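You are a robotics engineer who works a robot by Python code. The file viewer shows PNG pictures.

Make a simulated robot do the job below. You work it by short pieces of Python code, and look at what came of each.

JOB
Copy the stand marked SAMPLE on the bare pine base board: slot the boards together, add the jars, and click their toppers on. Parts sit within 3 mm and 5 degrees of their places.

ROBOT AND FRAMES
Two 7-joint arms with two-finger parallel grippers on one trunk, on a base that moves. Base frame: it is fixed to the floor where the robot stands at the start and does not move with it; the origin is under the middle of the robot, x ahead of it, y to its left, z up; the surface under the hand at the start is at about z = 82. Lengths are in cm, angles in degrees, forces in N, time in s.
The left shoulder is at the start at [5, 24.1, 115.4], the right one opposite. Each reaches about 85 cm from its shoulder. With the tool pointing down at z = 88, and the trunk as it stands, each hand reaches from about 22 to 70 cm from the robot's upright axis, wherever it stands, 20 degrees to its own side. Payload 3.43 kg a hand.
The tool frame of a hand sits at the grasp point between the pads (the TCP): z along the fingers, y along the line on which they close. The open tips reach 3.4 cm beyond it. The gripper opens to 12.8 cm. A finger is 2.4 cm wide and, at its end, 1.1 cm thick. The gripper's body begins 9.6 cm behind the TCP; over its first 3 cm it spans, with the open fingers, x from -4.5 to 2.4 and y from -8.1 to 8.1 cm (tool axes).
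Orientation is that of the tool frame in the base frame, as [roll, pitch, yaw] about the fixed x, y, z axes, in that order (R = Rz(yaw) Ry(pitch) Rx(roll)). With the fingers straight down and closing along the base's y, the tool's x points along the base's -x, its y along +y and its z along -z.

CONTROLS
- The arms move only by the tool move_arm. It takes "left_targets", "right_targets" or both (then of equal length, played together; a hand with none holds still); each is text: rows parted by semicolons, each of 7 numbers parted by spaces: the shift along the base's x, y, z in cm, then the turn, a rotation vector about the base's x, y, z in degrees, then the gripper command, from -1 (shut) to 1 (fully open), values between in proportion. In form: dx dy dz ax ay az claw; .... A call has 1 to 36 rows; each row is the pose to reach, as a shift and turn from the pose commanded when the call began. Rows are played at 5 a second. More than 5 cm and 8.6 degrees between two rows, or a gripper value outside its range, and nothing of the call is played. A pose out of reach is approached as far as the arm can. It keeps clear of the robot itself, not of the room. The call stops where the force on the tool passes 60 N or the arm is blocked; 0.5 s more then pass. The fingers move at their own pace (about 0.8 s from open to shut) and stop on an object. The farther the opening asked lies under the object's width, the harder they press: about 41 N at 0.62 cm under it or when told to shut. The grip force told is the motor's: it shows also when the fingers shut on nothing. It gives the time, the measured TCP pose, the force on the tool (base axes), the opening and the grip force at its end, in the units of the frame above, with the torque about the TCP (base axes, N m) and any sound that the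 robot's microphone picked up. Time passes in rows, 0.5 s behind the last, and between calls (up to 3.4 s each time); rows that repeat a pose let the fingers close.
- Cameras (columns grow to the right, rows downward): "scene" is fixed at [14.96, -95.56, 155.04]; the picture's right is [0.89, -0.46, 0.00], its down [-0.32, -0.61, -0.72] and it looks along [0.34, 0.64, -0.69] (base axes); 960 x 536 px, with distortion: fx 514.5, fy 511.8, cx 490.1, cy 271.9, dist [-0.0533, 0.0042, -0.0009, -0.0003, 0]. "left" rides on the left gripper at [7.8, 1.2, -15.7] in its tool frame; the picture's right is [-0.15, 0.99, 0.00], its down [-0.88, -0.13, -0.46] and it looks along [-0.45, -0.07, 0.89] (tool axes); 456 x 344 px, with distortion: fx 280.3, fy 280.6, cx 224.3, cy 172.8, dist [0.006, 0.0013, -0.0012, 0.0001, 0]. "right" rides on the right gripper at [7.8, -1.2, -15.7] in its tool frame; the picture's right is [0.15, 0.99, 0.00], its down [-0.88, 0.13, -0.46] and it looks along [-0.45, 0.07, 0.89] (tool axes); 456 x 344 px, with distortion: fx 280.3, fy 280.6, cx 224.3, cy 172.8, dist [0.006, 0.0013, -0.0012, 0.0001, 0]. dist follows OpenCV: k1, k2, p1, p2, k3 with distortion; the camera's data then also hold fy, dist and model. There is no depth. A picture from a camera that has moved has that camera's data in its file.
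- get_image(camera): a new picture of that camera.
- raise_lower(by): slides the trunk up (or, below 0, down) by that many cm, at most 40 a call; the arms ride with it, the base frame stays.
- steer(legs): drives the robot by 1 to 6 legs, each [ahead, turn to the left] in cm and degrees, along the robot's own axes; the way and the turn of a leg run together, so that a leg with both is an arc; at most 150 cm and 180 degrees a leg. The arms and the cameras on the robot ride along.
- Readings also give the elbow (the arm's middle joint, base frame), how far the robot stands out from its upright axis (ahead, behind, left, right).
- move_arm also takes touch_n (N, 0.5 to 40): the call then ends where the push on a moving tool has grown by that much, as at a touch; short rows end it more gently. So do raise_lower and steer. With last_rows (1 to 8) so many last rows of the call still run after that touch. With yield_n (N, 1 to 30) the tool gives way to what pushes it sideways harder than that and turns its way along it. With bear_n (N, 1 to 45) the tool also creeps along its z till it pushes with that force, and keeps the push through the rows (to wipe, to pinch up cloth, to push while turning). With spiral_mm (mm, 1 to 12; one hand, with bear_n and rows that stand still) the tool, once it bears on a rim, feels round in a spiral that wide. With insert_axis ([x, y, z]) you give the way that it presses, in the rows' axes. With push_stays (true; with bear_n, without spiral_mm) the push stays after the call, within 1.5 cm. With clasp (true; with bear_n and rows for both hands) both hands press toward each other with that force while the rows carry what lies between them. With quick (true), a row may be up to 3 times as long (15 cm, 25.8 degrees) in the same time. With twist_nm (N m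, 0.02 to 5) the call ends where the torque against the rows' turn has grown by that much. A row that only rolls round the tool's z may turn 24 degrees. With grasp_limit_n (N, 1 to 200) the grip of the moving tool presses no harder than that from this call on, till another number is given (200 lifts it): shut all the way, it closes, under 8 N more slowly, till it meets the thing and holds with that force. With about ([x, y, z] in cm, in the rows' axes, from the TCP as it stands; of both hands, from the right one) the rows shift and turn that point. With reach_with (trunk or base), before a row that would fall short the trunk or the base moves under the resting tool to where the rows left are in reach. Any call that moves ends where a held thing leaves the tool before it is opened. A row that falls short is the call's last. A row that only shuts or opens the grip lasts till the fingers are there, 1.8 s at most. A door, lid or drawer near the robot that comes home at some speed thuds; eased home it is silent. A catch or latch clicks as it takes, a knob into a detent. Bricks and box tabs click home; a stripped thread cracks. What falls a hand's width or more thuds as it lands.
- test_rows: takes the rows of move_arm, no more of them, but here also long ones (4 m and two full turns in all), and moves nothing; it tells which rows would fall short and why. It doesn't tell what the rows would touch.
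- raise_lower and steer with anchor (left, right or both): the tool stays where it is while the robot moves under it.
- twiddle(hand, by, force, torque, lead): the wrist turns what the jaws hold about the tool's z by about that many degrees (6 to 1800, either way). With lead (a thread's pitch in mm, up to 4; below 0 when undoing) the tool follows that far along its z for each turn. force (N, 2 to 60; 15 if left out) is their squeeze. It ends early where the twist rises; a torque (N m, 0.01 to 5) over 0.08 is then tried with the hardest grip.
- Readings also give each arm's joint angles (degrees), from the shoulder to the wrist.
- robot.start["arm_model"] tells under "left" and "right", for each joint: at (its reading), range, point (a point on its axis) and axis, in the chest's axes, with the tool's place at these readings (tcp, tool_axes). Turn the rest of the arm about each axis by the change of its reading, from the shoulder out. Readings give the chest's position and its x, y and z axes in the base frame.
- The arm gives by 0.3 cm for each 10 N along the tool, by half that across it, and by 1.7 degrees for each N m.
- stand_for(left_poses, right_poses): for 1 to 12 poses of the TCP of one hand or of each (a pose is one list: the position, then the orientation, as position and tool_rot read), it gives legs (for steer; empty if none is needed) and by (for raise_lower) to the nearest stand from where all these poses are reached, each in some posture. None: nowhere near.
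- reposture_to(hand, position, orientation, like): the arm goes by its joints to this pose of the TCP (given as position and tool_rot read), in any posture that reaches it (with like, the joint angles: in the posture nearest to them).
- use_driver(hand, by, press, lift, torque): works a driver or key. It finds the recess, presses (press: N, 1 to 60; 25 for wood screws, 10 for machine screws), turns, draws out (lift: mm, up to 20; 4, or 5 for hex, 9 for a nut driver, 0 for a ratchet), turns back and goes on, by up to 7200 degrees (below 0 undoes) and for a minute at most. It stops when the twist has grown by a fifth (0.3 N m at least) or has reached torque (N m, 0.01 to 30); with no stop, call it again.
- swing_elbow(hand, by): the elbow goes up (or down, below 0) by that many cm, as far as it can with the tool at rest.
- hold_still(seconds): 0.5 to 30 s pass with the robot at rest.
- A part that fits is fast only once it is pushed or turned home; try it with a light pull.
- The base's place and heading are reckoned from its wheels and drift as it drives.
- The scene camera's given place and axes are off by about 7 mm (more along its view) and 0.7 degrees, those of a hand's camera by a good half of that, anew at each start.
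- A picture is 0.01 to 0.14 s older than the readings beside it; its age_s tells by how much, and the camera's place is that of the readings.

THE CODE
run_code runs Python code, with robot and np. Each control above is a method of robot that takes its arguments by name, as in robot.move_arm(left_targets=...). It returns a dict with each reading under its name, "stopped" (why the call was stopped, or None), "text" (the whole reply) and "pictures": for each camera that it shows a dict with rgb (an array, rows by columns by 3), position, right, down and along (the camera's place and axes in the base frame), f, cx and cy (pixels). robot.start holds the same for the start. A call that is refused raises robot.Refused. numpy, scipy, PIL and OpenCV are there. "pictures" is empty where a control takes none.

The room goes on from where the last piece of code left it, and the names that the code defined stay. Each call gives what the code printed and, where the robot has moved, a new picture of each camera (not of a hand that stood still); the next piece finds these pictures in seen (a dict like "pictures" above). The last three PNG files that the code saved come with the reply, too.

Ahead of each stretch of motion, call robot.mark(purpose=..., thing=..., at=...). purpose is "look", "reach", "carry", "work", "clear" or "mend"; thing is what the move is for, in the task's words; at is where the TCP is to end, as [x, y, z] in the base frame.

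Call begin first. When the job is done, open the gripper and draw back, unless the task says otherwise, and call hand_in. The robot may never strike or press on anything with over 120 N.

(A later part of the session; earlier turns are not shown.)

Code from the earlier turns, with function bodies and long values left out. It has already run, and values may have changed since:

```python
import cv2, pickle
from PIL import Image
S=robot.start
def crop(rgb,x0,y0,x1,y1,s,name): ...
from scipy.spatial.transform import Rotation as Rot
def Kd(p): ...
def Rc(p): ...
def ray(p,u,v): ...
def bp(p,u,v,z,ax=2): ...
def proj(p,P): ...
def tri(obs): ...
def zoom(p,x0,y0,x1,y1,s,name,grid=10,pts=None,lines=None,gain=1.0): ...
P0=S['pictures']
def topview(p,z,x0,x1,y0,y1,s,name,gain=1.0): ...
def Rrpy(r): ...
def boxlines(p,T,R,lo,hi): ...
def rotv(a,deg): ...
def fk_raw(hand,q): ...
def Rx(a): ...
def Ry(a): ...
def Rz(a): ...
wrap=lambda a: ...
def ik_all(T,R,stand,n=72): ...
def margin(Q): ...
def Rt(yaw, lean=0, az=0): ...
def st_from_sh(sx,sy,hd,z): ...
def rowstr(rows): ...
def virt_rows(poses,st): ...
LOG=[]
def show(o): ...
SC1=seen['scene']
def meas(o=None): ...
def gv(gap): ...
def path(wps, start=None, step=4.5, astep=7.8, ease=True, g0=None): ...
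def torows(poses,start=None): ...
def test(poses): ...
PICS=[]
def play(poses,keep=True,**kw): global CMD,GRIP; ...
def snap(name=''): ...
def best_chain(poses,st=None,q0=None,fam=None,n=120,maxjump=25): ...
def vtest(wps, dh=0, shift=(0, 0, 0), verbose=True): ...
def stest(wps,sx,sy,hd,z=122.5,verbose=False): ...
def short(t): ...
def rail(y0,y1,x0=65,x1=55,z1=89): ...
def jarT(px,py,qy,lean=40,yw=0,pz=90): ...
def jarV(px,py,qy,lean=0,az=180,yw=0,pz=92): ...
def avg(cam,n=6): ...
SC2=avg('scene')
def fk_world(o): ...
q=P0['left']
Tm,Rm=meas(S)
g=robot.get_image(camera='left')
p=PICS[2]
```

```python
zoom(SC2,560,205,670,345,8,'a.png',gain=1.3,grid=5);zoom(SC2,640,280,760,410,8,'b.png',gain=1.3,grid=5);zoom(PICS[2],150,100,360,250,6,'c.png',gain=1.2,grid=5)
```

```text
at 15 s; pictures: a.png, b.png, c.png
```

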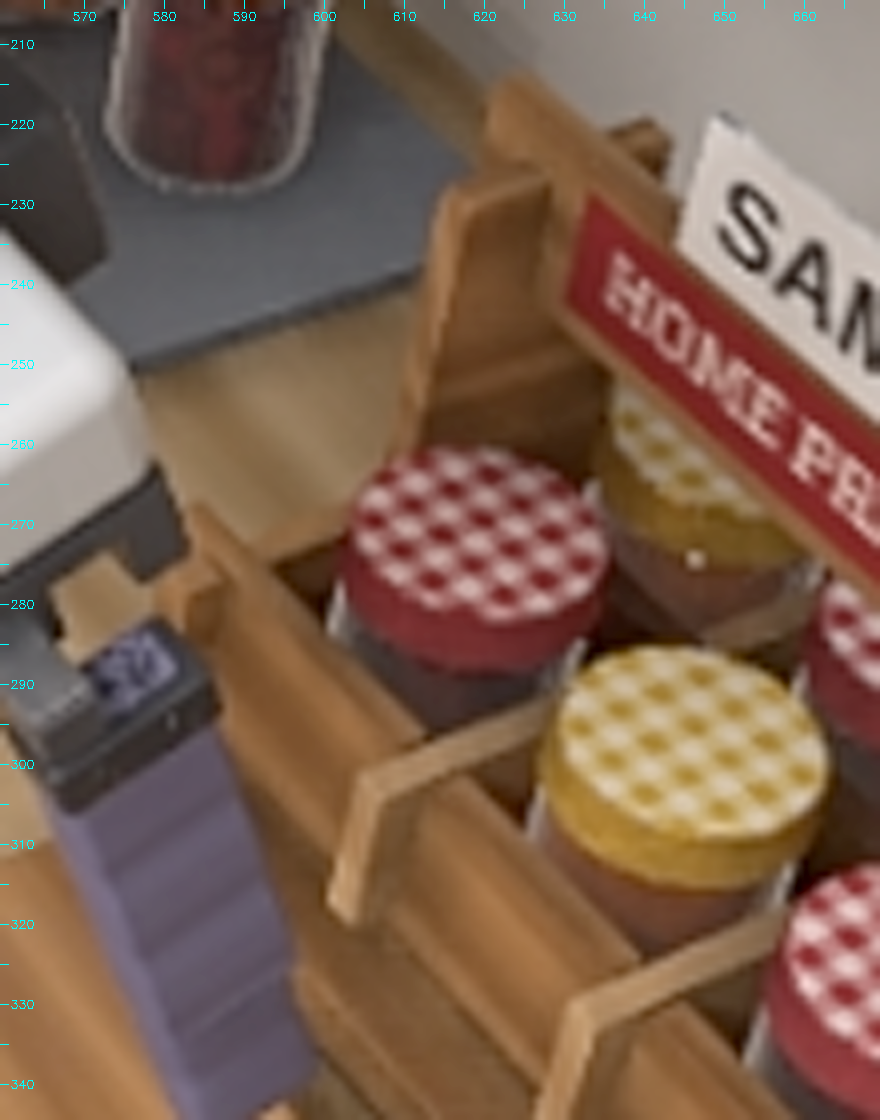

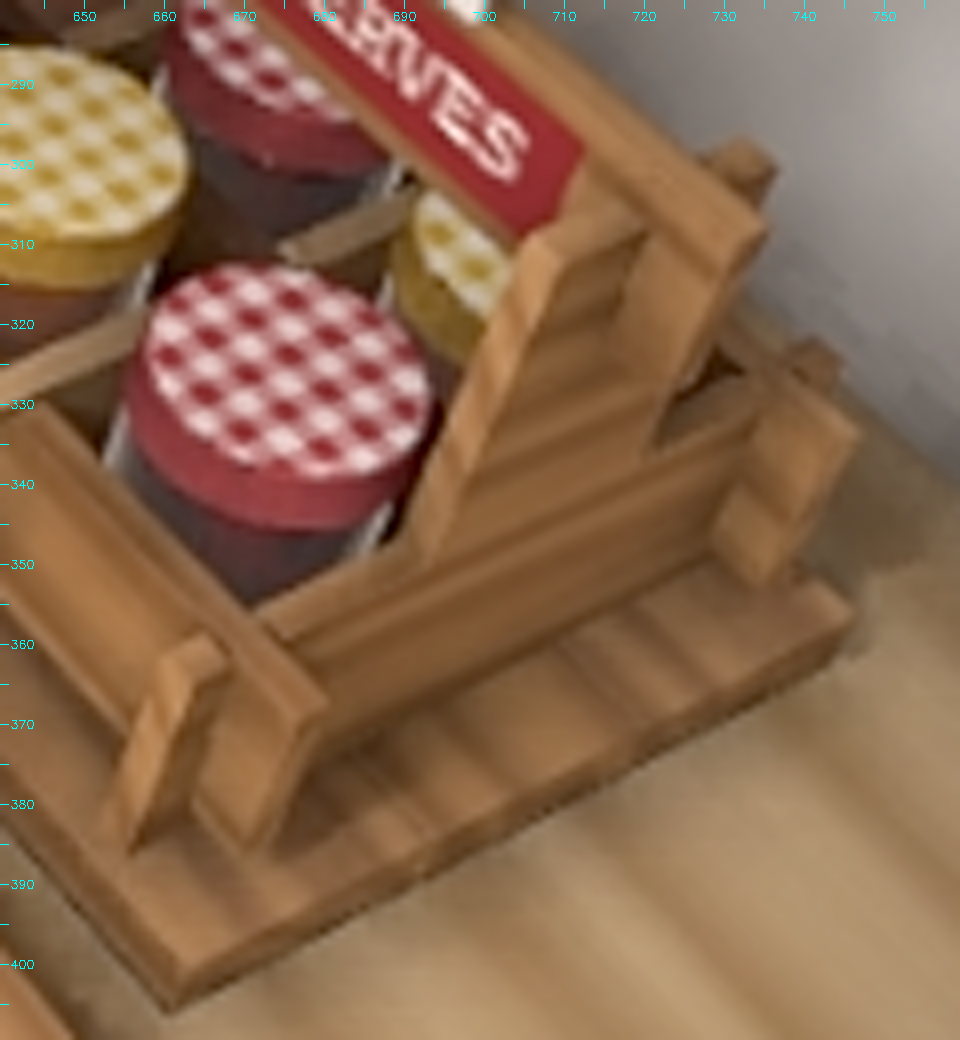

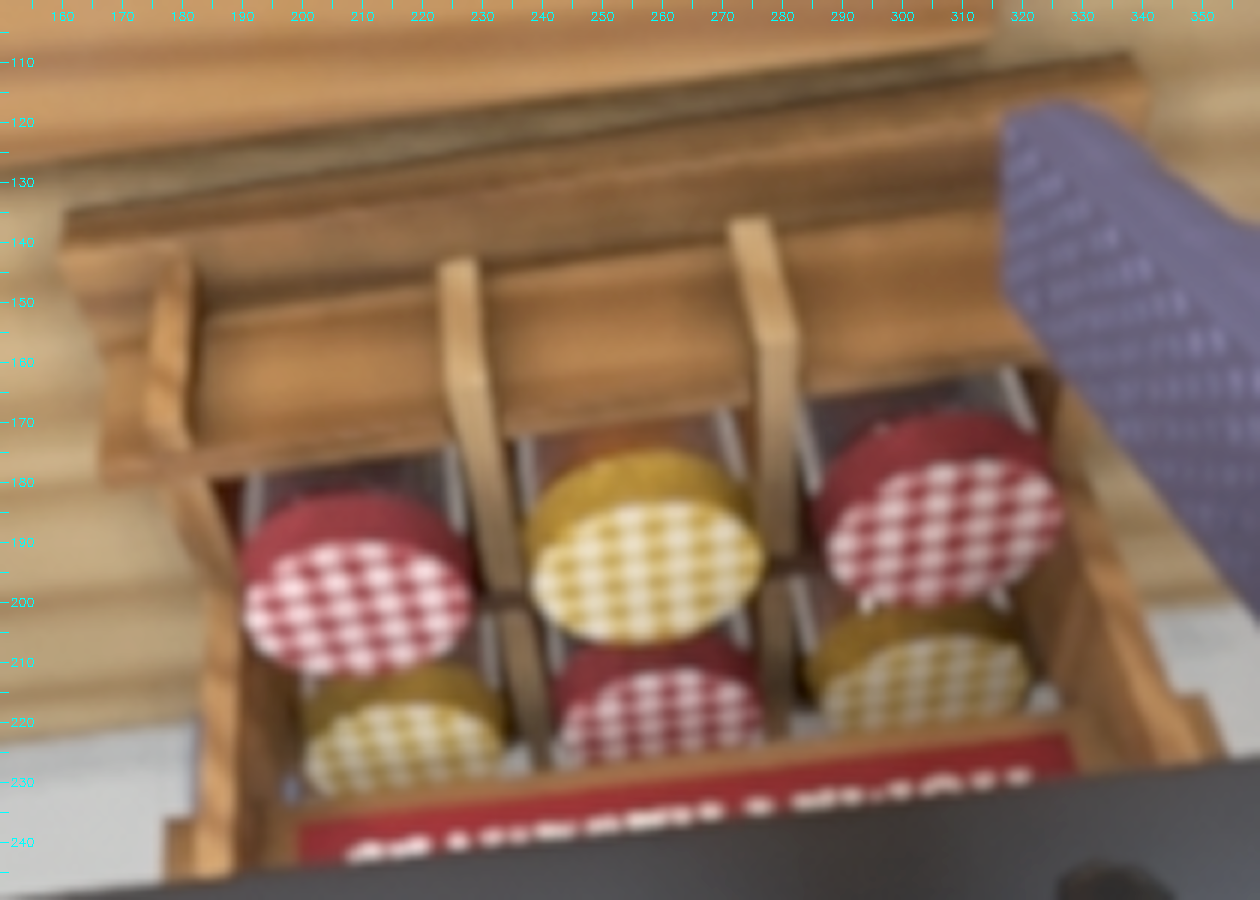

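```python
from scipy.optimize import least_squares
from scipy.ndimage import map_coordinates, gaussian_filter
CAMT=np.array([7.8,1.2,-15.7])
_m=np.mean([Rc(p)@p['R'] for p in PICS]+[Rc(P0['left'])@meas(S)[1]],0);_u,_,_v=np.linalg.svd(_m);CAMR=_u@_v
def rv(v): return cv2.Rodrigues(np.radians(np.asarray(v,float)))[0]
def prep(p,key):
    p['key']=key;p['hand']=p['rgb'].shape[1]<500
    u,_,v=np.linalg.svd(Rc(p));p['Rc']=u@v
    if p['hand']:
        p['Rn']=p['Rc'].T@CAMR;p['Tn']=np.array(p['position'])-p['Rn']@CAMT
        PAR.setdefault('d'+key,np.zeros(6));PRI['d'+key]=(np.zeros(6),np.array([.05]*3+[.06]*3))
    p['g']=gaussian_filter(p['rgb'].astype(np.float32),(0.5,0.5,0));V[key]=p;return p
PAR={};PRI={};V={};OBJ={}
def par(n,val,sig):
    PAR[n]=np.atleast_1d(np.array(val,float)).copy();PRI[n]=(PAR[n].copy(),np.ones(len(PAR[n]))*np.array(sig,float))
par('he',np.zeros(6),[.3]*3+[.35]*3);par('sc',np.zeros(6),[1.2]*3+[.8]*3)
def tool(p,P):
    d=P['d'+p['key']];return p['Tn']+d[:3],rv(d[3:])@p['Rn']
def cam(p,P):
    if p['hand']:
        T,R=tool(p,P);h=P['he'];return T+R@(CAMT+h[:3]),CAMR@rv(h[3:]).T@R.T
    h=P['sc'];return np.array(p['position'])+h[:3],p['Rc']@rv(h[3:]).T
def pj(p,P,X,c=None):
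    o,R=c or cam(p,P);q=(X-o)@R.T;x=q[:,0]/q[:,2];y=q[:,1]/q[:,2];k1,k2,p1,p2,k3=p['dist'];r=x*x+y*y;f=1+k1*r+k2*r*r
    return np.c_[p['f']*(x*f+2*p1*x*y+p2*(r+2*x*x))+p['cx'],p['fy']*(y*f+p1*(r+2*y*y)+2*p2*x*y)+p['cy']]
def cal(p):
    o,R=cam(p,PAR);q=dict(p);q['position']=o;q['right'],q['down'],q['along']=R;return q
for n,v in dict(t=.8,BL=14.5,BW=10.2,BH=1.2,a=11.1,ml=3.0,mw=.45,eL=8.7,eh=5,pw=3.7,ph=16,td=1.15,tl=2.95,b=6.8,rL=13,r0=1,r1=6,c=3.7,dL=8.7,d0=2,d1=6,kL=10.4,k0=2.5,k1=6,sL=13,s0=12.5,s1=17.3,sw=.45,es=3,ps=14.3,rs=4,ds=4.3).items(): par(n,v,1.0)
par('fw',[1.15,3.4,0],[.1,.1,.03])
# shapes: polygon in (u,z), half thickness; local axes: u along, w across, z up
def shape(kind,P):
    g=lambda n:P[n][0];sw=g('sw')
    def mirror(h): h=np.array(h,float);return np.r_[h,h[::-1]*[-1,1]]
    if kind=='end': return mirror([(g('tl'),-g('td')),(g('tl'),0),(g('eL'),0),(g('eL'),g('eh')),(g('b')+sw,g('eh')),(g('b')+sw,g('es')),(g('b')-sw,g('es')),(g('b')-sw,g('eh')),(g('pw'),g('eh')),(g('pw'),g('ph')),(sw,g('ph')),(sw,g('ps'))])
    if kind=='rail': return mirror([(g('a')-sw,g('r0')),(g('a')-sw,g('es')),(g('a')+sw,g('es')),(g('a')+sw,g('r0')),(g('rL'),g('r0')),(g('rL'),g('r1')),(g('c')+sw,g('r1')),(g('c')+sw,g('rs')),(g('c')-sw,g('rs')),(g('c')-sw,g('r1'))])
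    if kind=='div': return mirror([(g('b')-sw,g('d0')),(g('b')-sw,g('rs')),(g('b')+sw,g('rs')),(g('b')+sw,g('d0')),(g('dL'),g('d0')),(g('dL'),g('d1')),(sw,g('d1')),(sw,g('ds'))])
    if kind=='dark': return mirror([(g('c')-sw,g('k0')),(g('c')-sw,g('ds')),(g('c')+sw,g('ds')),(g('c')+sw,g('k0')),(g('kL'),g('k0')),(g('kL'),g('k1'))])
    if kind=='sign': return mirror([(g('a')-sw,g('s0')),(g('a')-sw,g('ps')),(g('a')+sw,g('ps')),(g('a')+sw,g('s0')),(g('sL'),g('s0')),(g('sL'),g('s1'))])
def prism(poly,h):
    n=len(poly);A=np.c_[poly[:,0],np.full(n,-h),poly[:,1]];B=A+[0,2*h,0]
    return np.r_[np.stack([A,np.roll(A,-1,0)],1),np.stack([B,np.roll(B,-1,0)],1),np.stack([A,B],1)]
def rect(x0,x1,y0,y1,z):
    A=np.array([[x0,y0,z],[x1,y0,z],[x1,y1,z],[x0,y1,z]]);return np.stack([A,np.roll(A,-1,0)],1)
def circ(r,z,n=24):
    a=np.linspace(0,2*np.pi,n,endpoint=False);r=r*(1+ (np.pi/n)**2/3);A=np.c_[r*np.cos(a),r*np.sin(a),np.full(n,z)];return np.stack([A,np.roll(A,-1,0)],1)
par('tr',2.7,.5);par('tz',9.2,1);par('jx',3.3,.5);par('jy',7.4,.5);par('th',1.5,.5);par('lr',2.45,.5);par('jh',8.4,1);par('jr',2.7,.5)
def edges(kind,P,p=None):
    g=lambda n:P[n][0]
    if kind=='base': return np.concatenate([rect(-g('BW'),g('BW'),-g('BL'),g('BL'),0),rect(-g('BW'),g('BW'),-g('BL'),g('BL'),-g('BH'))]+[rect(-g('ml'),g('ml'),s*g('a')-g('mw'),s*g('a')+g('mw'),0) for s in(-1,1)])
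    if kind=='top': return circ(g('tr'),0)
    if kind=='lid': return circ(g('lr'),0)
    if kind=='fing':
        w,z,e=P['fw'];y=p['gap']/2+e
        return np.array([sg for s in(-1,1) for sg in([[-w,s*y,z-.3],[-w,s*y,-3]],[[-w+.2,s*y,z],[w-.2,s*y,z]])])
    return prism(shape(kind,P),g('t')/2)
def local(name,P):
    g=lambda n:P[n][0];Y=Rz90
    if name[0]=='e': return np.array([0,g('a')*(1 if name[1]=='N' else -1),0]),np.eye(3)
    if name[0]=='r': return np.array([g('b')*(1 if name[1]=='B' else -1),0,0]),Y
    if name[0]=='d': return np.array([0,g('c')*(1 if name[1]=='N' else -1),0]),np.eye(3)
    if name[0] in 'ks': return np.zeros(3),Y
    if name[0]=='t': return np.array([g('jx')*(1 if name[1]=='B' else -1),g('jy')*(int(name[2])-1),g('tz')]),np.eye(3)
    return np.zeros(3),np.eye(3)
Rz90=Rz(90)
def opose(name,P,p=None):
    o=OBJ[name]
    if o['mode']=='tool': return tool(p,P)
    q=P[o['pose']];T,R=q[:3],rv([q[3],q[4],0])@rv([0,0,q[5]])
    if o['mode']=='held':
        Tt,Rt_=tool(p,P);return Tt+Rt_@(o['T0']+o['R0']@T),Rt_@o['R0']@R
    if o.get('slot'):
        t,r=local(o['slot'],P)
        if o.get('adj'):
            d=P[o['adj']];t=t+r@d[:3];r=r@rv(d[3:])
        return T+R@t,R@r
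    return T,R
def inpoly(poly,q):
    x,y=q[:,0,None],q[:,1,None];a=poly;b=np.roll(poly,-1,0)
    return ((((a[:,1]>y)!=(b[:,1]>y))&(x<(b[:,0]-a[:,0])*(y-a[:,1])/(b[:,1]-a[:,1]+1e-12)+a[:,0])).sum(1)%2)==1
def hidden(X,o,names,P,p,eps=.12):
    H=np.zeros(len(X),bool);D=o-X;dist=np.linalg.norm(D,axis=1);D=D/dist[:,None]
    for n in names:
        k=OBJ[n]['kind'];T,R=opose(n,P,p);x=(X-T)@R;d=D@R;g=lambda n:P[n][0]
        def box(lo,hi):
            t0=(np.array(lo)-x)/(d+1e-12);t1=(np.array(hi)-x)/(d+1e-12);a=np.minimum(t0,t1).max(1);b=np.maximum(t0,t1).min(1);return (b-np.maximum(a,0)>eps)&(a<dist)
        if k=='base': H|=box([-g('BW'),-g('BL'),-g('BH')],[g('BW'),g('BL'),0])
        elif k=='fing':
            y=p['gap']/2;m=.25 
            far=np.linalg.norm(x-np.c_[x[:,0].clip(-1.2,1.2),np.sign(x[:,1])*y,x[:,2].clip(-10,3.4)],axis=1)>.3
            for s in(-1,1): H|=far&(box([-1.2-m,min(s*(y-.15),s*(y+1.2)),-10],[1.2+m,max(s*(y-.15),s*(y+1.2)),3.4+m])|box([-1.4,min(s*y,s*(y+1.7)),-10],[1.4,max(s*y,s*(y+1.7)),-.8]))
        elif k in('top','lid'):
            r=g('tr')+.05 if k=='top' else g('jr');hh=OBJ[n].get('h',8.4)
            A=d[:,0]**2+d[:,1]**2;B=x[:,0]*d[:,0]+x[:,1]*d[:,1];C=x[:,0]**2+x[:,1]**2-r*r;Q=B*B-A*C;s=np.sqrt(np.maximum(Q,0))
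            z0=(-hh-x[:,2])/d[:,2];z1=(-.03-x[:,2])/d[:,2]
            H|=(Q>0)&(np.minimum((-B+s)/A,np.maximum(z0,z1))-np.maximum(np.maximum((-B-s)/A,np.minimum(z0,z1)),0)>eps)
        else:
            poly=shape(k,P);h=g('t')/2
            t0=(-h-x[:,1])/(d[:,1]+1e-12);t1=(h-x[:,1])/(d[:,1]+1e-12);a=np.maximum(np.minimum(t0,t1),eps);b=np.minimum(np.maximum(t0,t1),30)
            ok=np.where((b>a)&~H)[0]
            for f in (0,.03,.1,.2,.35,.5,.75,1):
                if len(ok):
                    q=x[ok]+d[ok]*(a[ok]+f*(b[ok]-a[ok]))[:,None];H[ok]|=inpoly(poly,q[:,[0,2]])
    return H
def samples(p,name,occ,P=None,sp=2.5,sel=None,trim=1.5):
    P=P or PAR;T,R=opose(name,P,p);E=edges(OBJ[name]['kind'],P,p)@R.T+T;c=cam(p,P);I=[];Tt=[]
    for i,(a,b) in enumerate(E):
        if sel is not None and i not in sel: continue
        if min((a-c[0])@c[1][2],(b-c[0])@c[1][2])<2: continue
        u=pj(p,P,np.array([a,b]),c);L=min(np.linalg.norm(u[1]-u[0]),600)
        if OBJ[name]['kind'] in('top','lid'): ts=np.array([.25,.75])
        elif L<2*trim+.5: continue
        else: n=max(int((L-2*trim)/sp),1);ts=(trim+(np.arange(n)+.5)*(L-2*trim)/n)/L
        I+=[i]*len(ts);Tt+=list(ts)
    I=np.array(I,int);Tt=np.array(Tt)
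    if len(I)==0: return I,Tt,np.zeros((0,2)),np.zeros((0,2))
    X=E[I,0]+(E[I,1]-E[I,0])*Tt[:,None];uv=pj(p,P,X,c);tg=pj(p,P,X+(E[I,1]-E[I,0])*1e-3,c)-uv;tg/=np.linalg.norm(tg,axis=1)[:,None]+1e-12
    h,w=p['rgb'].shape[:2];ok=(uv[:,0]>4)&(uv[:,0]<w-5)&(uv[:,1]>4)&(uv[:,1]<h-5)&(np.abs((X-c[0])@c[1].T)[:,:2].max(1)<1.3*((X-c[0])@c[1][2]))
    if p['hand']: ok&=uv[:,1]<266-uv[:,0]*0.120-4
    for x0,y0,x1,y1 in p.get('mask',[]): ok&=~((uv[:,0]>x0)&(uv[:,0]<x1)&(uv[:,1]>y0)&(uv[:,1]<y1))
    ok&=~hidden(X,c[0],occ,P,p)
    return I[ok],Tt[ok],uv[ok],np.c_[-tg[ok,1],tg[ok,0]]
EO={};PO=[]
def find(key,names,occ=None,win=2.0,thr=5,sel=None,w=1.0):
    p=V[key];occ=(occ or names)+(['fing'] if p['hand'] else [])
    for name in names:
        I,Tt,uv,nr=samples(p,name,occ,sel=sel)
        EO.pop((key,name),None)
        if len(I)==0: continue
        s=np.arange(-win-.5,win+.51,.125);tg=np.c_[nr[:,1],-nr[:,0]]
        prof=0
        for k in(-1,0,1):
            q=uv[:,None]+nr[:,None]*s[None,:,None]+k*tg[:,None]
            prof=prof+np.stack([map_coordinates(p['g'][...,c],[q[...,1],q[...,0]],order=3 if 0 else 1,mode='nearest') for c in range(3)],-1)/3
        G=np.linalg.norm(prof[:,8:]-prof[:,:-8],axis=2);G=gaussian_filter(G,(0,2),mode='nearest');sm=s[4:-4];j=G.argmax(1);gm=G.max(1)
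        ok=(j>0)&(j<len(sm)-1)&(gm>thr);jj=j.clip(1,len(sm)-2);r=np.arange(len(j))
        off=sm[jj]+.125*.5*(G[r,jj-1]-G[r,jj+1])/(G[r,jj-1]-2*G[r,jj]+G[r,jj+1]-1e-9)
        if ok.any(): EO[(key,name)]=dict(I=I[ok],t=Tt[ok],uv=(uv+nr*off[:,None])[ok],n=nr[ok],w=w*np.minimum(gm[ok]/25,1)**.7)
def resid(P,use,pts):
    out=[];cc={};ee={}
    for key,name in use:
        p=V[key];o=EO[(key,name)];c=cc.get(key) or cc.setdefault(key,cam(p,P));k=OBJ[name]['kind']
        E=edges(k,P,p) if k=='fing' else (ee[k] if k in ee else ee.setdefault(k,edges(k,P,p)))
        T,R=opose(name,P,p);X=(E[o['I'],0]+(E[o['I'],1]-E[o['I'],0])*o['t'][:,None])@R.T+T
        out.append(((pj(p,P,X,c)-o['uv'])*o['n']).sum(1)*o['w'])
    for key,f,uv,w in pts:
        p=V[key];out.append((pj(p,P,np.atleast_2d(f(P,p)))[0]-uv)*w)
    return np.concatenate(out) if out else np.zeros(0)
def solve(free,use=None,pts=None,sig=.9,fs=.45,verbose=True,it=6):
    use=[u for u in (EO if use is None else use) if u in EO];pts=PO if pts is None else pts
    sz=[len(PAR[n]) for n in free];ix=np.r_[0,np.cumsum(sz)]
    m=np.concatenate([PRI[n][0] for n in free]);sg=np.concatenate([PRI[n][1] for n in free]);x=np.concatenate([PAR[n] for n in free])
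    def f(x):
        P=dict(PAR)
        for i,n in enumerate(free): P[n]=x[ix[i]:ix[i+1]]
        return resid(P,use,pts)
    for k in range(it):
        r=f(x)
        if k in(0,2) : J=np.stack([(f(x+1e-4*e)-r)/1e-4 for e in np.eye(len(x))],1)
        w=1/(1+(r/fs)**2)/sig**2 if fs else np.ones(len(r))/sig**2
        H=J.T@(J*w[:,None])+np.diag(1/sg**2);x=x-np.linalg.solve(H,J.T@(w*r)+(x-m)/sg**2)
    sd=np.sqrt(np.diag(np.linalg.inv(H)));r=f(x)
    for i,n in enumerate(free): PAR[n]=x[ix[i]:ix[i+1]].copy();SD[n]=sd[ix[i]:ix[i+1]]
    if verbose: print('n',len(r),'median|r|',np.median(np.abs(r)).round(3))
SD={}
def rep(names):
    s=''
    for n in names:
        if len(PAR[n])==1: s+=f"{n}={PAR[n][0]:.3f}±{SD.get(n,[0])[0]:.2f} "
        else: print(n,PAR[n].round(3),'±',np.round(SD.get(n,0),2))
    if s: print(s)
def overlay(key,names,box,s,fn,occ=None,gain=1.2,found=False,grid=10):
    p=V[key];occ=(occ or names)+(['fing'] if p['hand'] else []);x0,y0,x1,y1=box
    zoom(p,x0,y0,x1,y1,s,fn,gain=gain,grid=grid);im=np.array(Image.open(fn))
    f=lambda q:(int(round((q[0]-x0+.5)*s-.5)),int(round((q[1]-y0+.5)*s-.5)))
    for n in names:
        for q in samples(p,n,occ,sp=1.,trim=0.2)[2]: cv2.circle(im,f(q),1,(0,255,0),-1)
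        if found and (key,n) in EO:
            for q in EO[(key,n)]['uv']: cv2.circle(im,f(q),1,(0,0,255),-1)
    Image.fromarray(im).save(fn)
prep(SC2,'sc2');prep(SC1,'sc1');prep(PICS[1],'1');prep(PICS[2],'2')
SC2['mask']=[(500,200,600,350)]
OBJ['fing']=dict(kind='fing',mode='tool')
par('base',[48.2,-57,83.2,0,0,-1.3],[3,3,1,.01,.01,3]);par('samp',[70,-54,83.2,0,0,0],[3,3,1,.01,.01,3])
OBJ['base']=dict(kind='base',mode='w',pose='base');OBJ['Sbase']=dict(kind='base',mode='w',pose='samp')
KIND=dict(e='end',r='rail',d='div',k='dark',s='sign',t='top')
SLOTS=['eN','eF','rF','rB','dN','dF','k','s']+[f't{a}{i}' for a in 'FB' for i in range(3)]
for n in SLOTS: OBJ['S'+n]=dict(kind=KIND[n[0]],mode='w',pose='samp',slot=n)
SAMP=['Sbase']+['S'+n for n in SLOTS]
def pt(key,obj,fn,uv,w=1.5):
    def f(P,p):
        T,R=opose(obj,P,p);return T+R@np.array(fn(lambda n:P[n][0]),float)
    PO.append((key,f,np.array(uv,float),w))
# hand-picked corners as a first guess
for key,q in {'2':[(105.7,43.8),(125.5,88.5),(305.8,14.8),(301,65)]}.items():
    for (sx,sy),uv in zip([(-1,-1),(1,-1),(-1,1),(1,1)],q): pt(key,'base',lambda g,sx=sx,sy=sy:[sx*g('ml'),sy*(g('a')+g('mw')),0],uv)
pt('2','base',lambda g:[g('BW'),-g('BL'),0],(124,129.5));pt('2','base',lambda g:[g('BW'),g('BL'),0],(315,106.5))
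for uv,(sx,sy) in zip([(476,344),(568,310),(664.5,429),(556,484)],[(-1,1),(1,1),(1,-1),(-1,-1)]): pt('sc1','base',lambda g,sx=sx,sy=sy:[sx*g('BW'),sy*g('BL'),0],uv,.7)
for uv,(sx,sy) in zip([(253,52),(311,124),(213,204),(153,150)],[(-1,1),(1,1),(1,-1),(-1,-1)]): pt('1','base',lambda g,sx=sx,sy=sy:[sx*g('BW'),sy*g('BL'),0],uv,.5)
B='Sbase';h=lambda g:g('t')/2
for key,fn,uv in [('sc2',lambda g:[-g('BW'),-g('BL'),0],(662,401.5)),('sc2',lambda g:[-g('BW'),-g('BL'),-g('BH')],(660.7,406.3)),('sc2',lambda g:[g('BW'),-g('BL'),0],(746.5,356.5)),('sc1',lambda g:[-g('BW'),g('BL'),0],(566,292.5)),
 ('2',lambda g:[-g('BW'),-g('BL'),0],(159.3,141.5)),('2',lambda g:[-g('BW'),-g('BL'),-g('BH')],(160.5,135)),('2',lambda g:[-g('BW'),g('BL'),0],(341.5,114)),('2',lambda g:[-g('BW'),g('BL'),-g('BH')],(338,108.3)),
 ('sc2',lambda g:[-g('eL'),-g('a')-h(g),0],(655.7,386.5)),('sc2',lambda g:[-g('eL'),-g('a')-h(g),g('eh')],(663.7,364.8)),('sc2',lambda g:[-g('eL'),-g('a')+h(g),g('eh')],(660,361.3)),
 ('sc2',lambda g:[-g('pw'),-g('a')-h(g),g('eh')],(693,349.5)),('sc2',lambda g:[-g('pw'),-g('a')-h(g),g('ph')],(709.3,312.8)),('sc2',lambda g:[g('pw'),-g('a')-h(g),g('ph')],(736.8,300.3)),('sc2',lambda g:[-g('pw'),g('a')+h(g),g('ph')],(614.5,228)),('sc2',lambda g:[g('pw'),g('a')+h(g),g('ph')],(641,219)),
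 ('sc2',lambda g:[-g('b')-h(g),-g('rL'),g('r0')],(670,386.5)),('sc2',lambda g:[-g('b')-h(g),-g('rL'),g('r1')],(677.5,369.5)),('sc2',lambda g:[-g('b')+h(g),-g('rL'),g('r1')],(680.7,367.5)),('sc2',lambda g:[g('b')+h(g),-g('rL'),g('r1')],(747,333.5)),('sc2',lambda g:[g('b')-h(g),-g('rL'),g('r0')],(734,353)),('sc2',lambda g:[-g('b')+h(g),g('rL'),g('r1')],(585.5,267.3)),
 ('2',lambda g:[-g('b')+h(g),-g('rL'),g('r1')],(166.5,180.5)),('2',lambda g:[-g('eL'),-g('a')+h(g),0],(181.5,143)),('2',lambda g:[-g('eL'),-g('a')-h(g),g('eh')],(173.7,168)),
 ('2',lambda g:[-g('dL'),-g('c')-h(g),g('d0')],(222.5,143.3)),('2',lambda g:[-g('dL'),g('c')+h(g),g('d0')],(277.5,135.5)),('2',lambda g:[-g('dL'),g('c')+h(g),g('d1')],(282.3,156)),('2',lambda g:[-g('dL'),-g('c')-h(g),g('d1')],(224,163.5)),
 ('sc2',lambda g:[-g('dL'),g('c')-h(g),g('d0')],(603.5,320)),('sc2',lambda g:[-g('dL'),g('c')+h(g),g('d1')],(604,301)),('sc2',lambda g:[-g('dL'),-g('c')+h(g),g('d1')],(630.5,330)),
 ('sc2',lambda g:[h(g),-g('sL'),g('s1')],(735.5,308.5)),('sc2',lambda g:[-h(g),-g('sL'),g('s0')],(722,327.5)),('sc2',lambda g:[h(g),g('sL'),g('s1')],(624.5,213.5)),('2',lambda g:[-h(g),-g('sL'),g('s0')],(177,236)),('2',lambda g:[-h(g),g('sL'),g('s0')],(350,216)),
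 ('sc2',lambda g:[-g('jx'),g('jy'),g('tz')],(619.5,271)),('sc2',lambda g:[-g('jx'),0,g('tz')],(646,297.3)),('sc2',lambda g:[-g('jx'),-g('jy'),g('tz')],(675.5,325.7)),
 ('2',lambda g:[-g('jx'),g('jy'),g('tz')],(307,188.3)),('2',lambda g:[-g('jx'),0,g('tz')],(257.5,195)),('2',lambda g:[-g('jx'),-g('jy'),g('tz')],(209.3,201))]: pt(key,B,fn,uv,1.0)
DIM='t BL BW BH a ml mw eL eh pw ph b rL r0 r1 c dL d0 d1 sL s0 s1 jx jy tz tr'.split()
find('2',['fing'],win=6,thr=8)
FREE=['he','sc','base','samp','d1','d2','fw']
PAR['D1']=PAR.pop('d1') if len(PAR['d1'])==6 else None
print(len(PAR['D1']) if PAR['D1'] is not None else None)
```

```text
None
at 15 s; pictures: none, as the robot has not moved
```

```python
PAR.pop('D1');PAR.pop('d2');par('d1',6,1)
def prep(p,key):
    p['key']=key;p['hand']=p['rgb'].shape[1]<500
    u,_,v=np.linalg.svd(Rc(p));p['Rc']=u@v
    if p['hand']:
        p['Rn']=p['Rc'].T@CAMR;p['Tn']=np.array(p['position'])-p['Rn']@CAMT
        par('p'+key,np.zeros(6),[.05]*3+[.06]*3)
    p['g']=gaussian_filter(p['rgb'].astype(np.float32),(0.5,0.5,0));V[key]=p;return p
def tool(p,P):
    d=P['p'+p['key']];return p['Tn']+d[:3],rv(d[3:])@p['Rn']
prep(PICS[1],'1');prep(PICS[2],'2')
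find('2',['fing'],win=6,thr=8)
FREE=['he','sc','base','samp','p1','p2','fw']+DIM
solve(FREE,fs=0);solve(FREE,fs=1.5);rep(FREE)
overlay('sc2',SAMP+['base'],(470,205,760,490),4,'a.png');overlay('2',SAMP+['base','fing'],(60,0,400,260),4,'b.png')
```

```text
n 164 median|r| 0.459
n 164 median|r| 0.372
he [ 0.085 -0.049  0.021  0.789  0.01  -0.94 ] ± [0.12 0.09 0.13 0.19 0.23 0.22]
sc [ 1.676 -0.98  -0.017  0.301 -0.245  1.63 ] ± [0.54 0.61 0.61 0.27 0.34 0.32]
base [ 49.084 -58.156  83.273  -0.     -0.     -0.263] ± [0.22 0.1  0.4  0.01 0.01 0.27]
samp [ 71.038 -53.67   83.114  -0.001  -0.      1.689] ± [0.42 0.13 0.39 0.01 0.01 0.33]
p1 [-0.002 -0.001  0.002 -0.001  0.    -0.   ] ± [0.05 0.05 0.05 0.06 0.06 0.06]
p2 [-0.002  0.003 -0.002  0.035  0.005 -0.015] ± [0.05 0.05 0.05 0.06 0.06 0.06]
fw [1.181 3.403 0.001] ± [0.09 0.09 0.03]
t=0.821±0.08 BL=14.095±0.15 BW=9.641±0.12 BH=1.460±0.17 a=11.029±0.13 ml=2.960±0.05 mw=0.471±0.09 eL=8.968±0.15 eh=6.114±0.18 pw=2.898±0.09 ph=15.272±0.21 b=7.321±0.11 rL=13.119±0.15 r0=1.464±0.20 r1=6.189±0.15 c=3.728±0.08 dL=9.077±0.18 d0=2.055±0.22 d1=6.269±0.20 sL=13.052±0.15 s0=12.030±0.19 s1=16.232±0.24 jx=3.624±0.15 jy=7.362±0.11 tz=8.481±0.18 tr=2.700±0.50
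at 15 s; pictures: a.png, b.png
```

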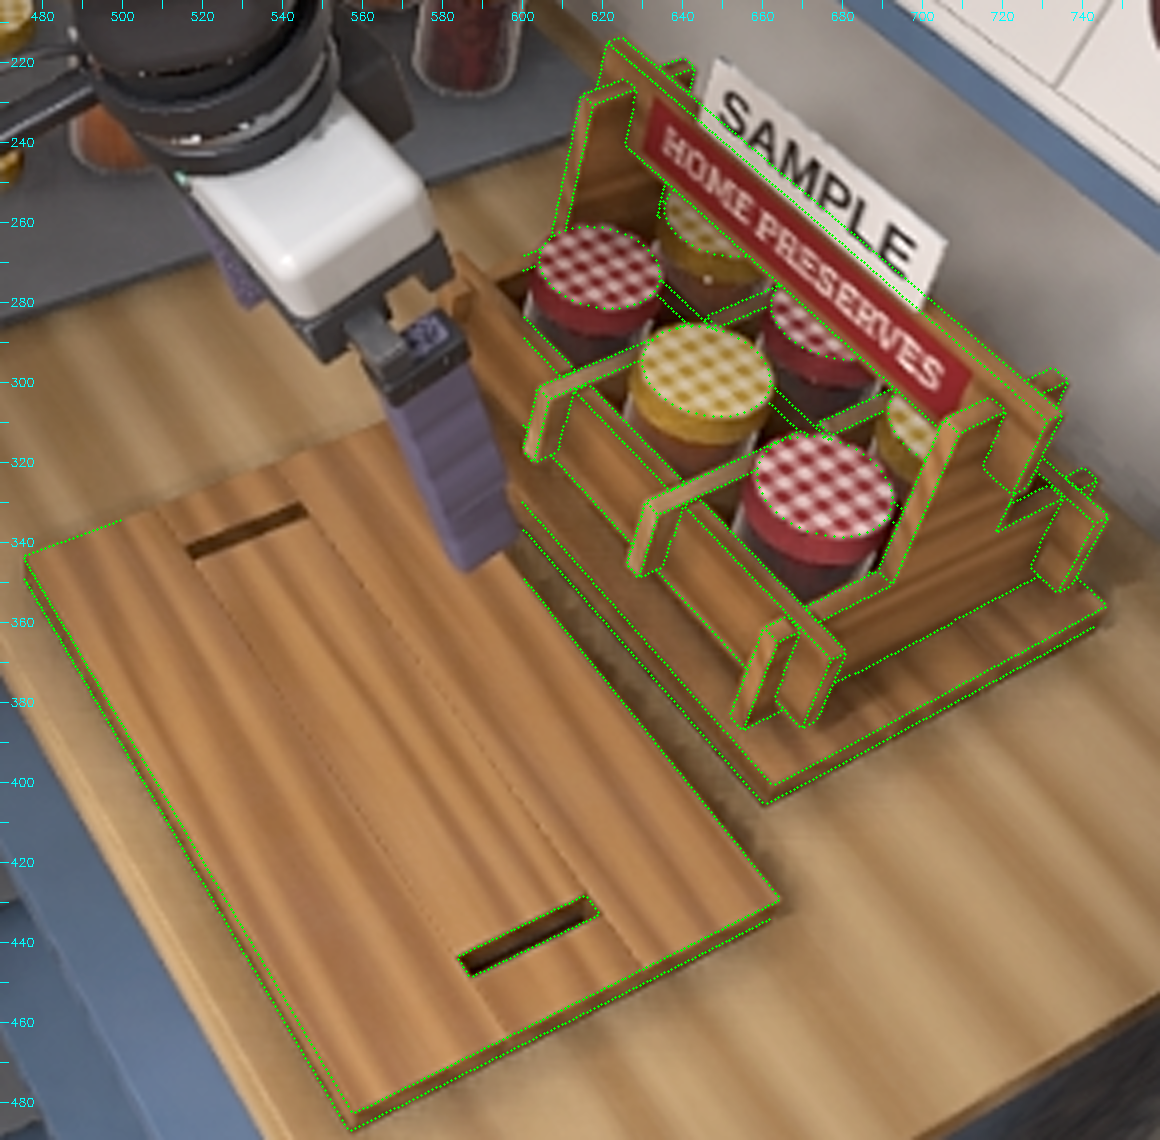

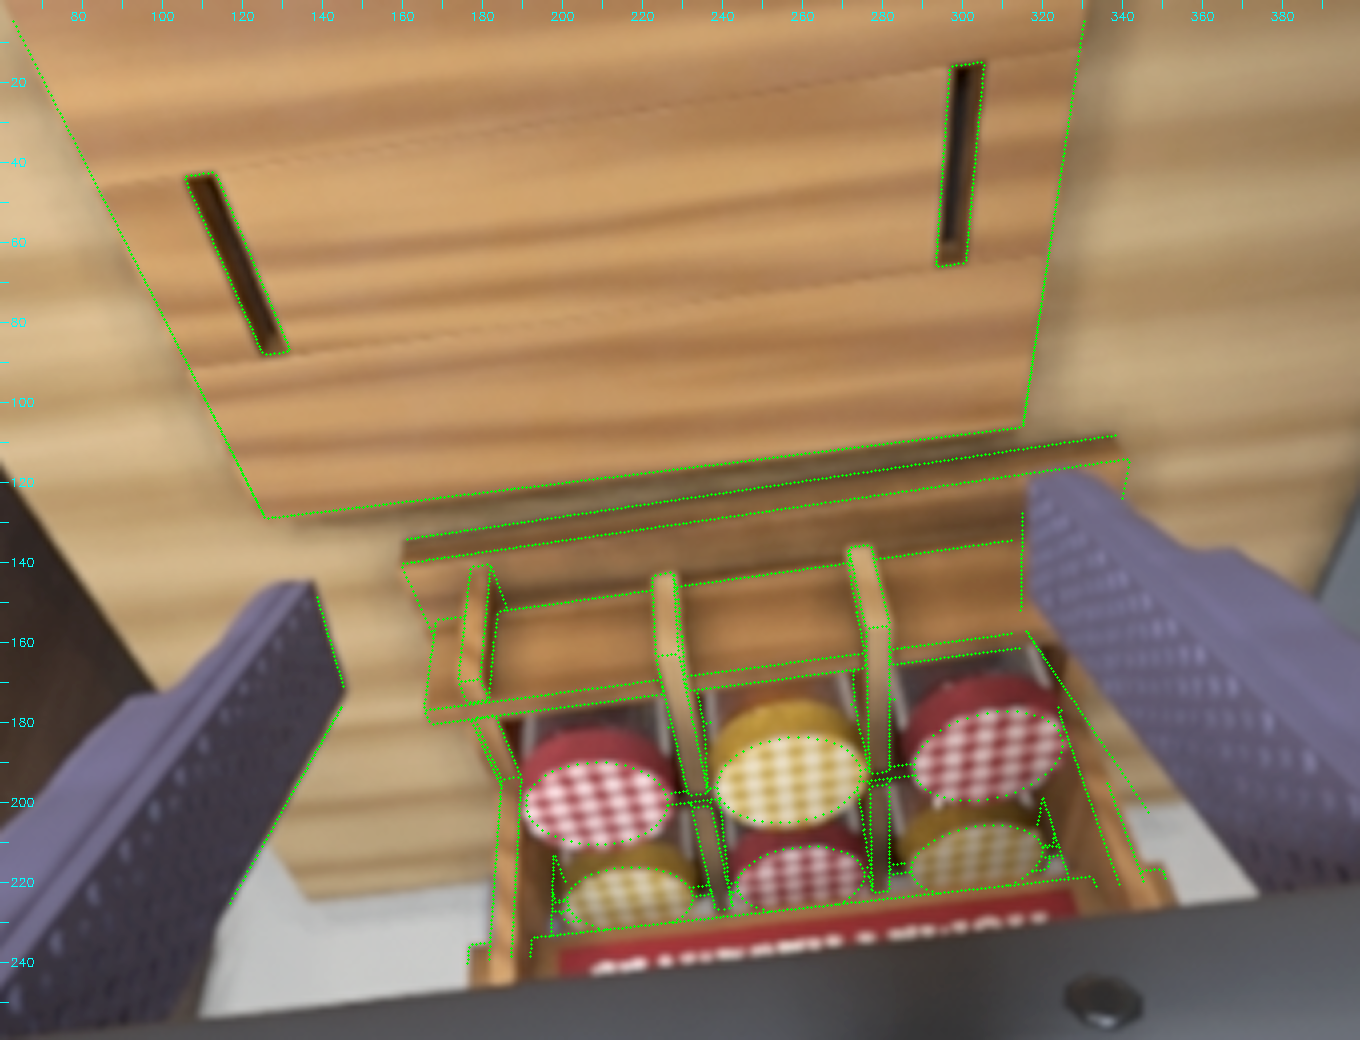

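```python
PAR['he'][:]=0
PO0=list(PO);PO.clear()
fp=[]
for uv,fn in [((138,144.7),lambda g:[1.15,-6.395,3.4]),((146.2,172.3),lambda g:[-1.15,-6.395,3.4]),((316.3,118.7),lambda g:[1.15,6.395,3.4]),((316.3,148.5),lambda g:[-1.15,6.395,3.4])]: pt('2','fing',fn,uv,3)
EO.clear();solve(FREE,pts=PO+PO0,fs=1.5);PO.clear();rep(['he'])
par('sc',PAR['sc'],[2]*3+[1.5]*3);PRI['sc']=(np.zeros(6),np.array([2,2,.7,.5,.5,2]))
SC1['mask']=[]
for win in(2,1.5,1.2):
    find('2',['fing'],win=win,thr=8,w=1.5);find('2',SAMP+['base'],win=win);find('1',SAMP+['base'],win=win);find('sc2',SAMP+['base'],win=win);find('sc1',['base'],win=win)
    solve(FREE)
rep(FREE)
overlay('1',SAMP+['base','fing'],(120,40,360,250),5,'a.png');overlay('2',SAMP+['base','fing'],(60,0,400,260),4,'b.png',found=True)
```

```text
n 122 median|r| 0.284
he [-0.265 -0.234  0.05   0.045  0.103  0.236] ± [0.08 0.09 0.05 0.21 0.24 0.13]
n 3029 median|r| 0.184
n 2964 median|r| 0.157
n 2908 median|r| 0.142
he [-0.312 -0.288  0.036 -0.033  0.42   0.152] ± [0.1  0.06 0.12 0.1  0.11 0.15]
sc [ 0.874 -0.524 -0.234  0.505 -0.427  0.571] ± [0.29 0.29 0.25 0.09 0.15 0.19]
base [ 49.32  -57.913  83.089   0.      0.     -1.41 ] ± [0.12 0.06 0.21 0.01 0.01 0.19]
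samp [ 71.463 -53.868  83.023  -0.001   0.      0.299] ± [0.18 0.09 0.21 0.01 0.01 0.18]
p1 [-0.019  0.032 -0.021  0.028  0.029  0.01 ] ± [0.05 0.05 0.05 0.06 0.06 0.05]
p2 [ 0.017 -0.031  0.023 -0.01  -0.02  -0.009] ± [0.05 0.05 0.05 0.05 0.06 0.06]
fw [1.08  3.421 0.002] ± [0.09 0.09 0.03]
t=0.899±0.02 BL=14.209±0.07 BW=9.668±0.05 BH=1.808±0.03 a=11.108±0.06 ml=3.011±0.04 mw=0.470±0.01 eL=9.086±0.07 eh=6.180±0.07 pw=2.946±0.04 ph=15.262±0.10 b=7.381±0.05 rL=13.177±0.08 r0=1.321±0.05 r1=6.188±0.05 c=3.705±0.02 dL=9.094±0.07 d0=1.912±0.13 d1=6.191±0.06 sL=13.177±0.08 s0=11.790±0.07 s1=16.008±0.08 jx=3.696±0.03 jy=7.394±0.04 tz=8.488±0.05 tr=2.834±0.02
at 15 s; pictures: a.png, b.png
```

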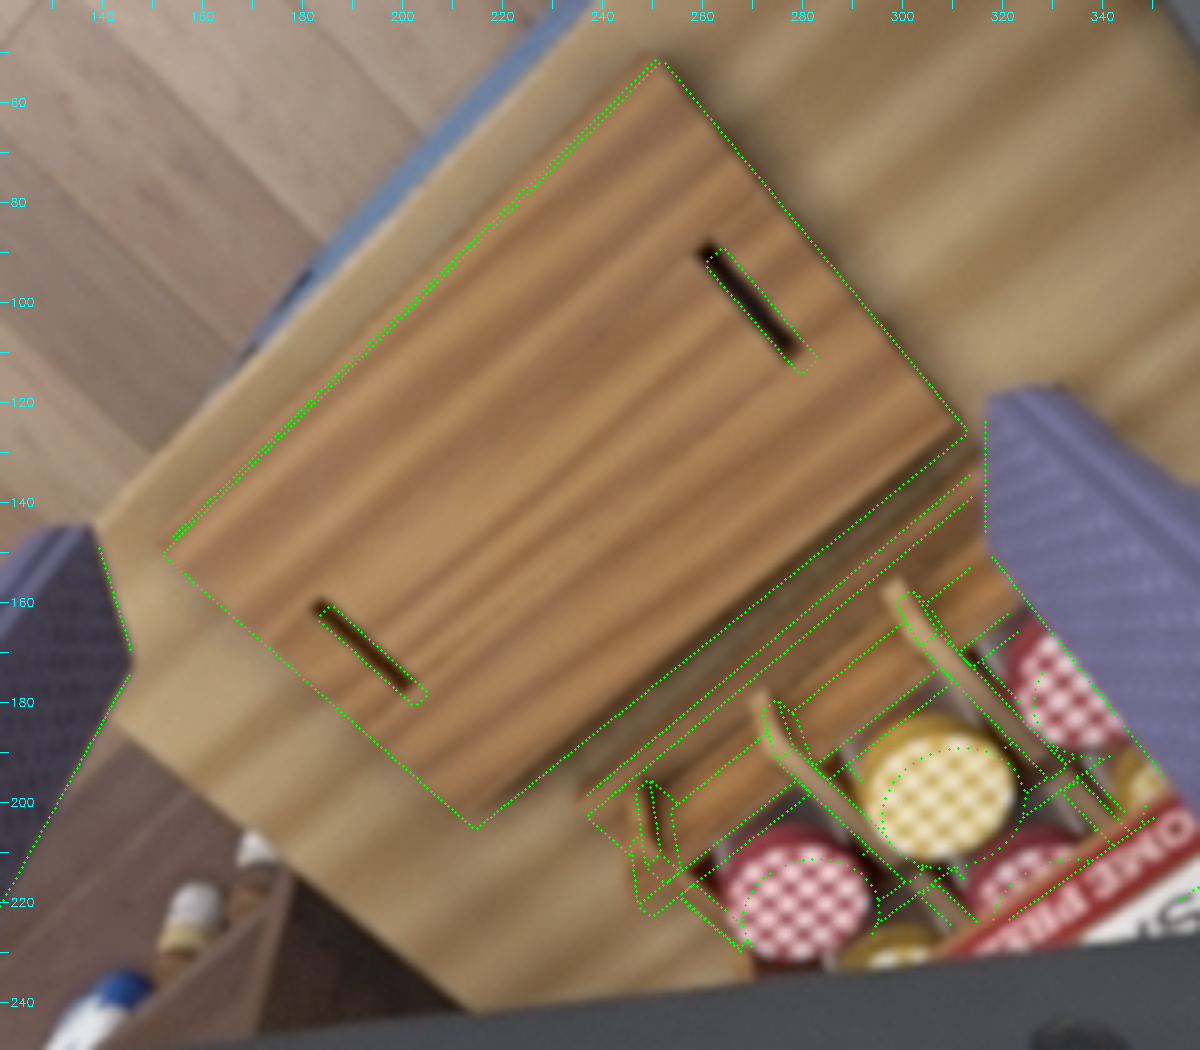

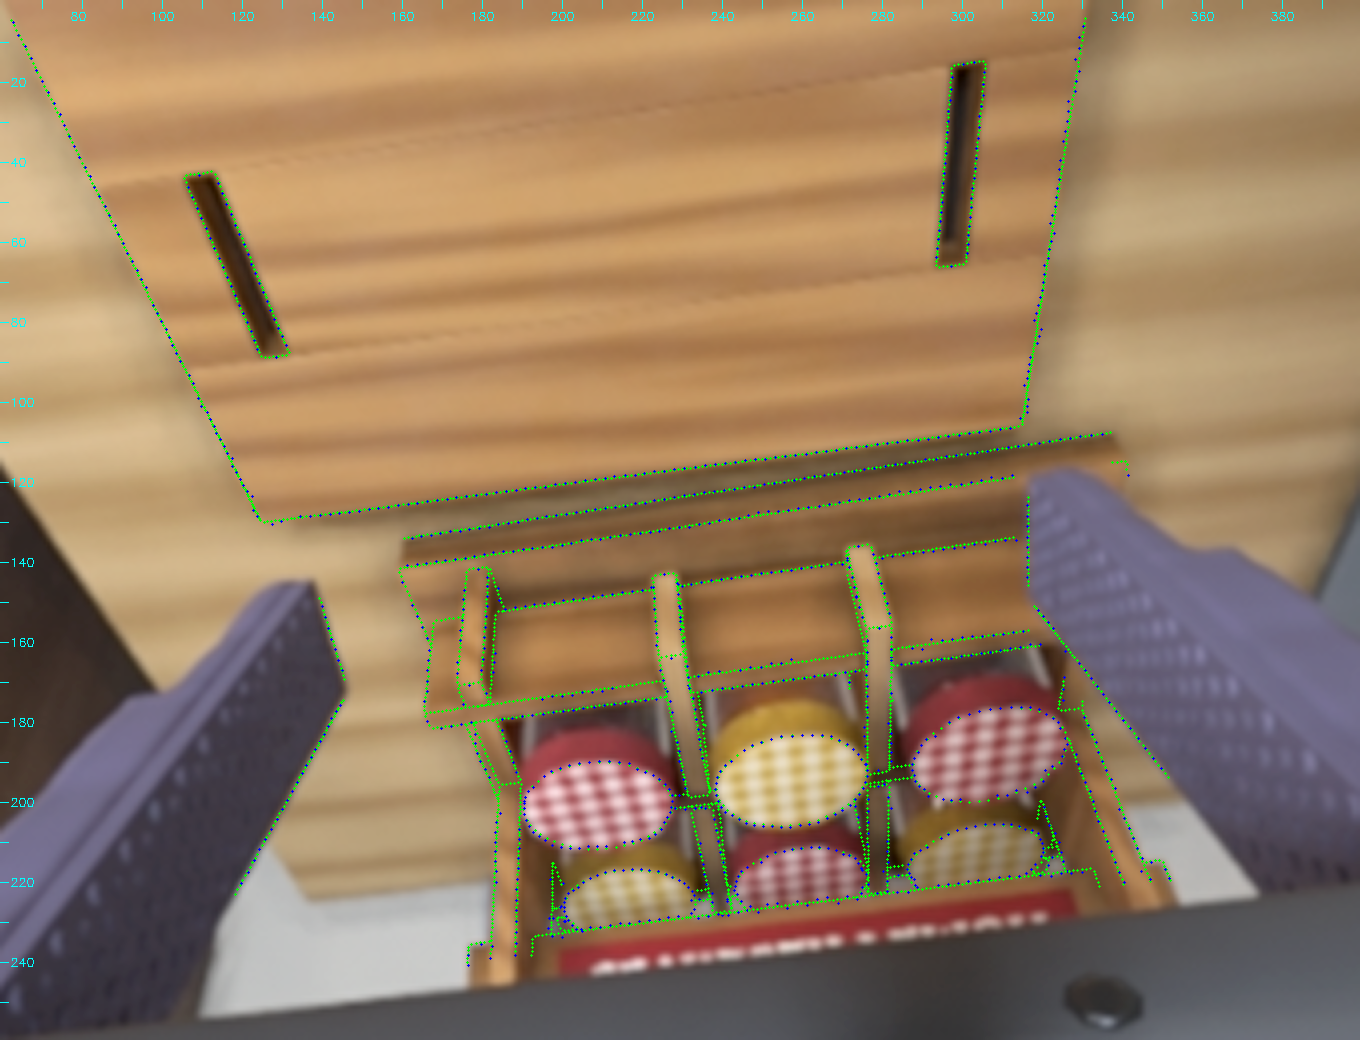

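```python
PO.clear()
pt('1','base',lambda g:[0,g('a'),0],(269.7,100),4);pt('1','base',lambda g:[0,-g('a'),0],(192.7,169),4)
pt('1','Sbase',lambda g:[-g('jx'),0,g('tz')],(308.3,198.7),4);pt('1','Sbase',lambda g:[-g('jx'),-g('jy'),g('tz')],(279.7,220),4)
pt('1','Sbase',lambda g:[-g('dL'),-g('c'),g('d0')],(271.3,178),2)
for k in [k for k in EO if k[0]=='1']: EO.pop(k)
solve(FREE,fs=0);rep(['he','base','p1','p2']);PO.clear()
for win in(1.5,1.2,1.2):
    find('2',['fing'],win=win,thr=8,w=1.5);find('2',SAMP+['base'],win=win);find('1',SAMP+['base'],win=win);find('sc2',SAMP+['base'],win=win);find('sc1',['base'],win=win)
    solve(FREE)
rep(FREE)
overlay('1',SAMP+['base','fing'],(120,40,360,250),5,'a.png')
```

```text
n 2559 median|r| 0.138
he [-0.258 -0.392 -0.13  -0.261  0.274 -0.052] ± [0.1  0.06 0.11 0.1  0.11 0.15]
base [ 48.959 -57.776  83.72    0.001  -0.     -1.169] ± [0.12 0.06 0.2  0.01 0.01 0.18]
p1 [ 0.05  -0.017  0.02  -0.006 -0.062 -0.023] ± [0.05 0.05 0.05 0.06 0.06 0.05]
p2 [-0.051  0.017 -0.018 -0.028  0.063  0.027] ± [0.05 0.05 0.05 0.05 0.06 0.05]
n 3186 median|r| 0.144
n 3156 median|r| 0.137
n 3152 median|r| 0.136
he [-0.193 -0.392 -0.135 -0.258  0.193 -0.056] ± [0.1  0.06 0.12 0.1  0.11 0.15]
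sc [ 1.119  0.221 -0.871  0.527 -0.487  0.737] ± [0.27 0.25 0.22 0.09 0.15 0.18]
base [ 48.889 -57.781  83.875   0.     -0.     -1.253] ± [0.12 0.06 0.19 0.01 0.01 0.18]
samp [ 70.587 -53.747  83.827  -0.     -0.      0.453] ± [0.15 0.09 0.19 0.01 0.01 0.18]
p1 [ 0.051  0.006  0.012 -0.    -0.053  0.03 ] ± [0.05 0.05 0.05 0.06 0.06 0.05]
p2 [-0.052 -0.006 -0.011 -0.008  0.049 -0.022] ± [0.05 0.05 0.05 0.05 0.06 0.05]
fw [1.068 3.328 0.031] ± [0.09 0.09 0.03]
t=0.893±0.02 BL=13.938±0.06 BW=9.482±0.04 BH=1.763±0.03 a=10.899±0.04 ml=2.956±0.04 mw=0.455±0.01 eL=8.905±0.06 eh=6.071±0.07 pw=2.892±0.04 ph=14.971±0.09 b=7.258±0.04 rL=12.934±0.06 r0=1.329±0.05 r1=6.085±0.04 c=3.642±0.02 dL=8.911±0.06 d0=1.863±0.12 d1=6.064±0.05 sL=12.932±0.07 s0=11.572±0.05 s1=15.701±0.07 jx=3.636±0.02 jy=7.262±0.03 tz=8.350±0.04 tr=2.796±0.02
at 15 s; pictures: a.png
```

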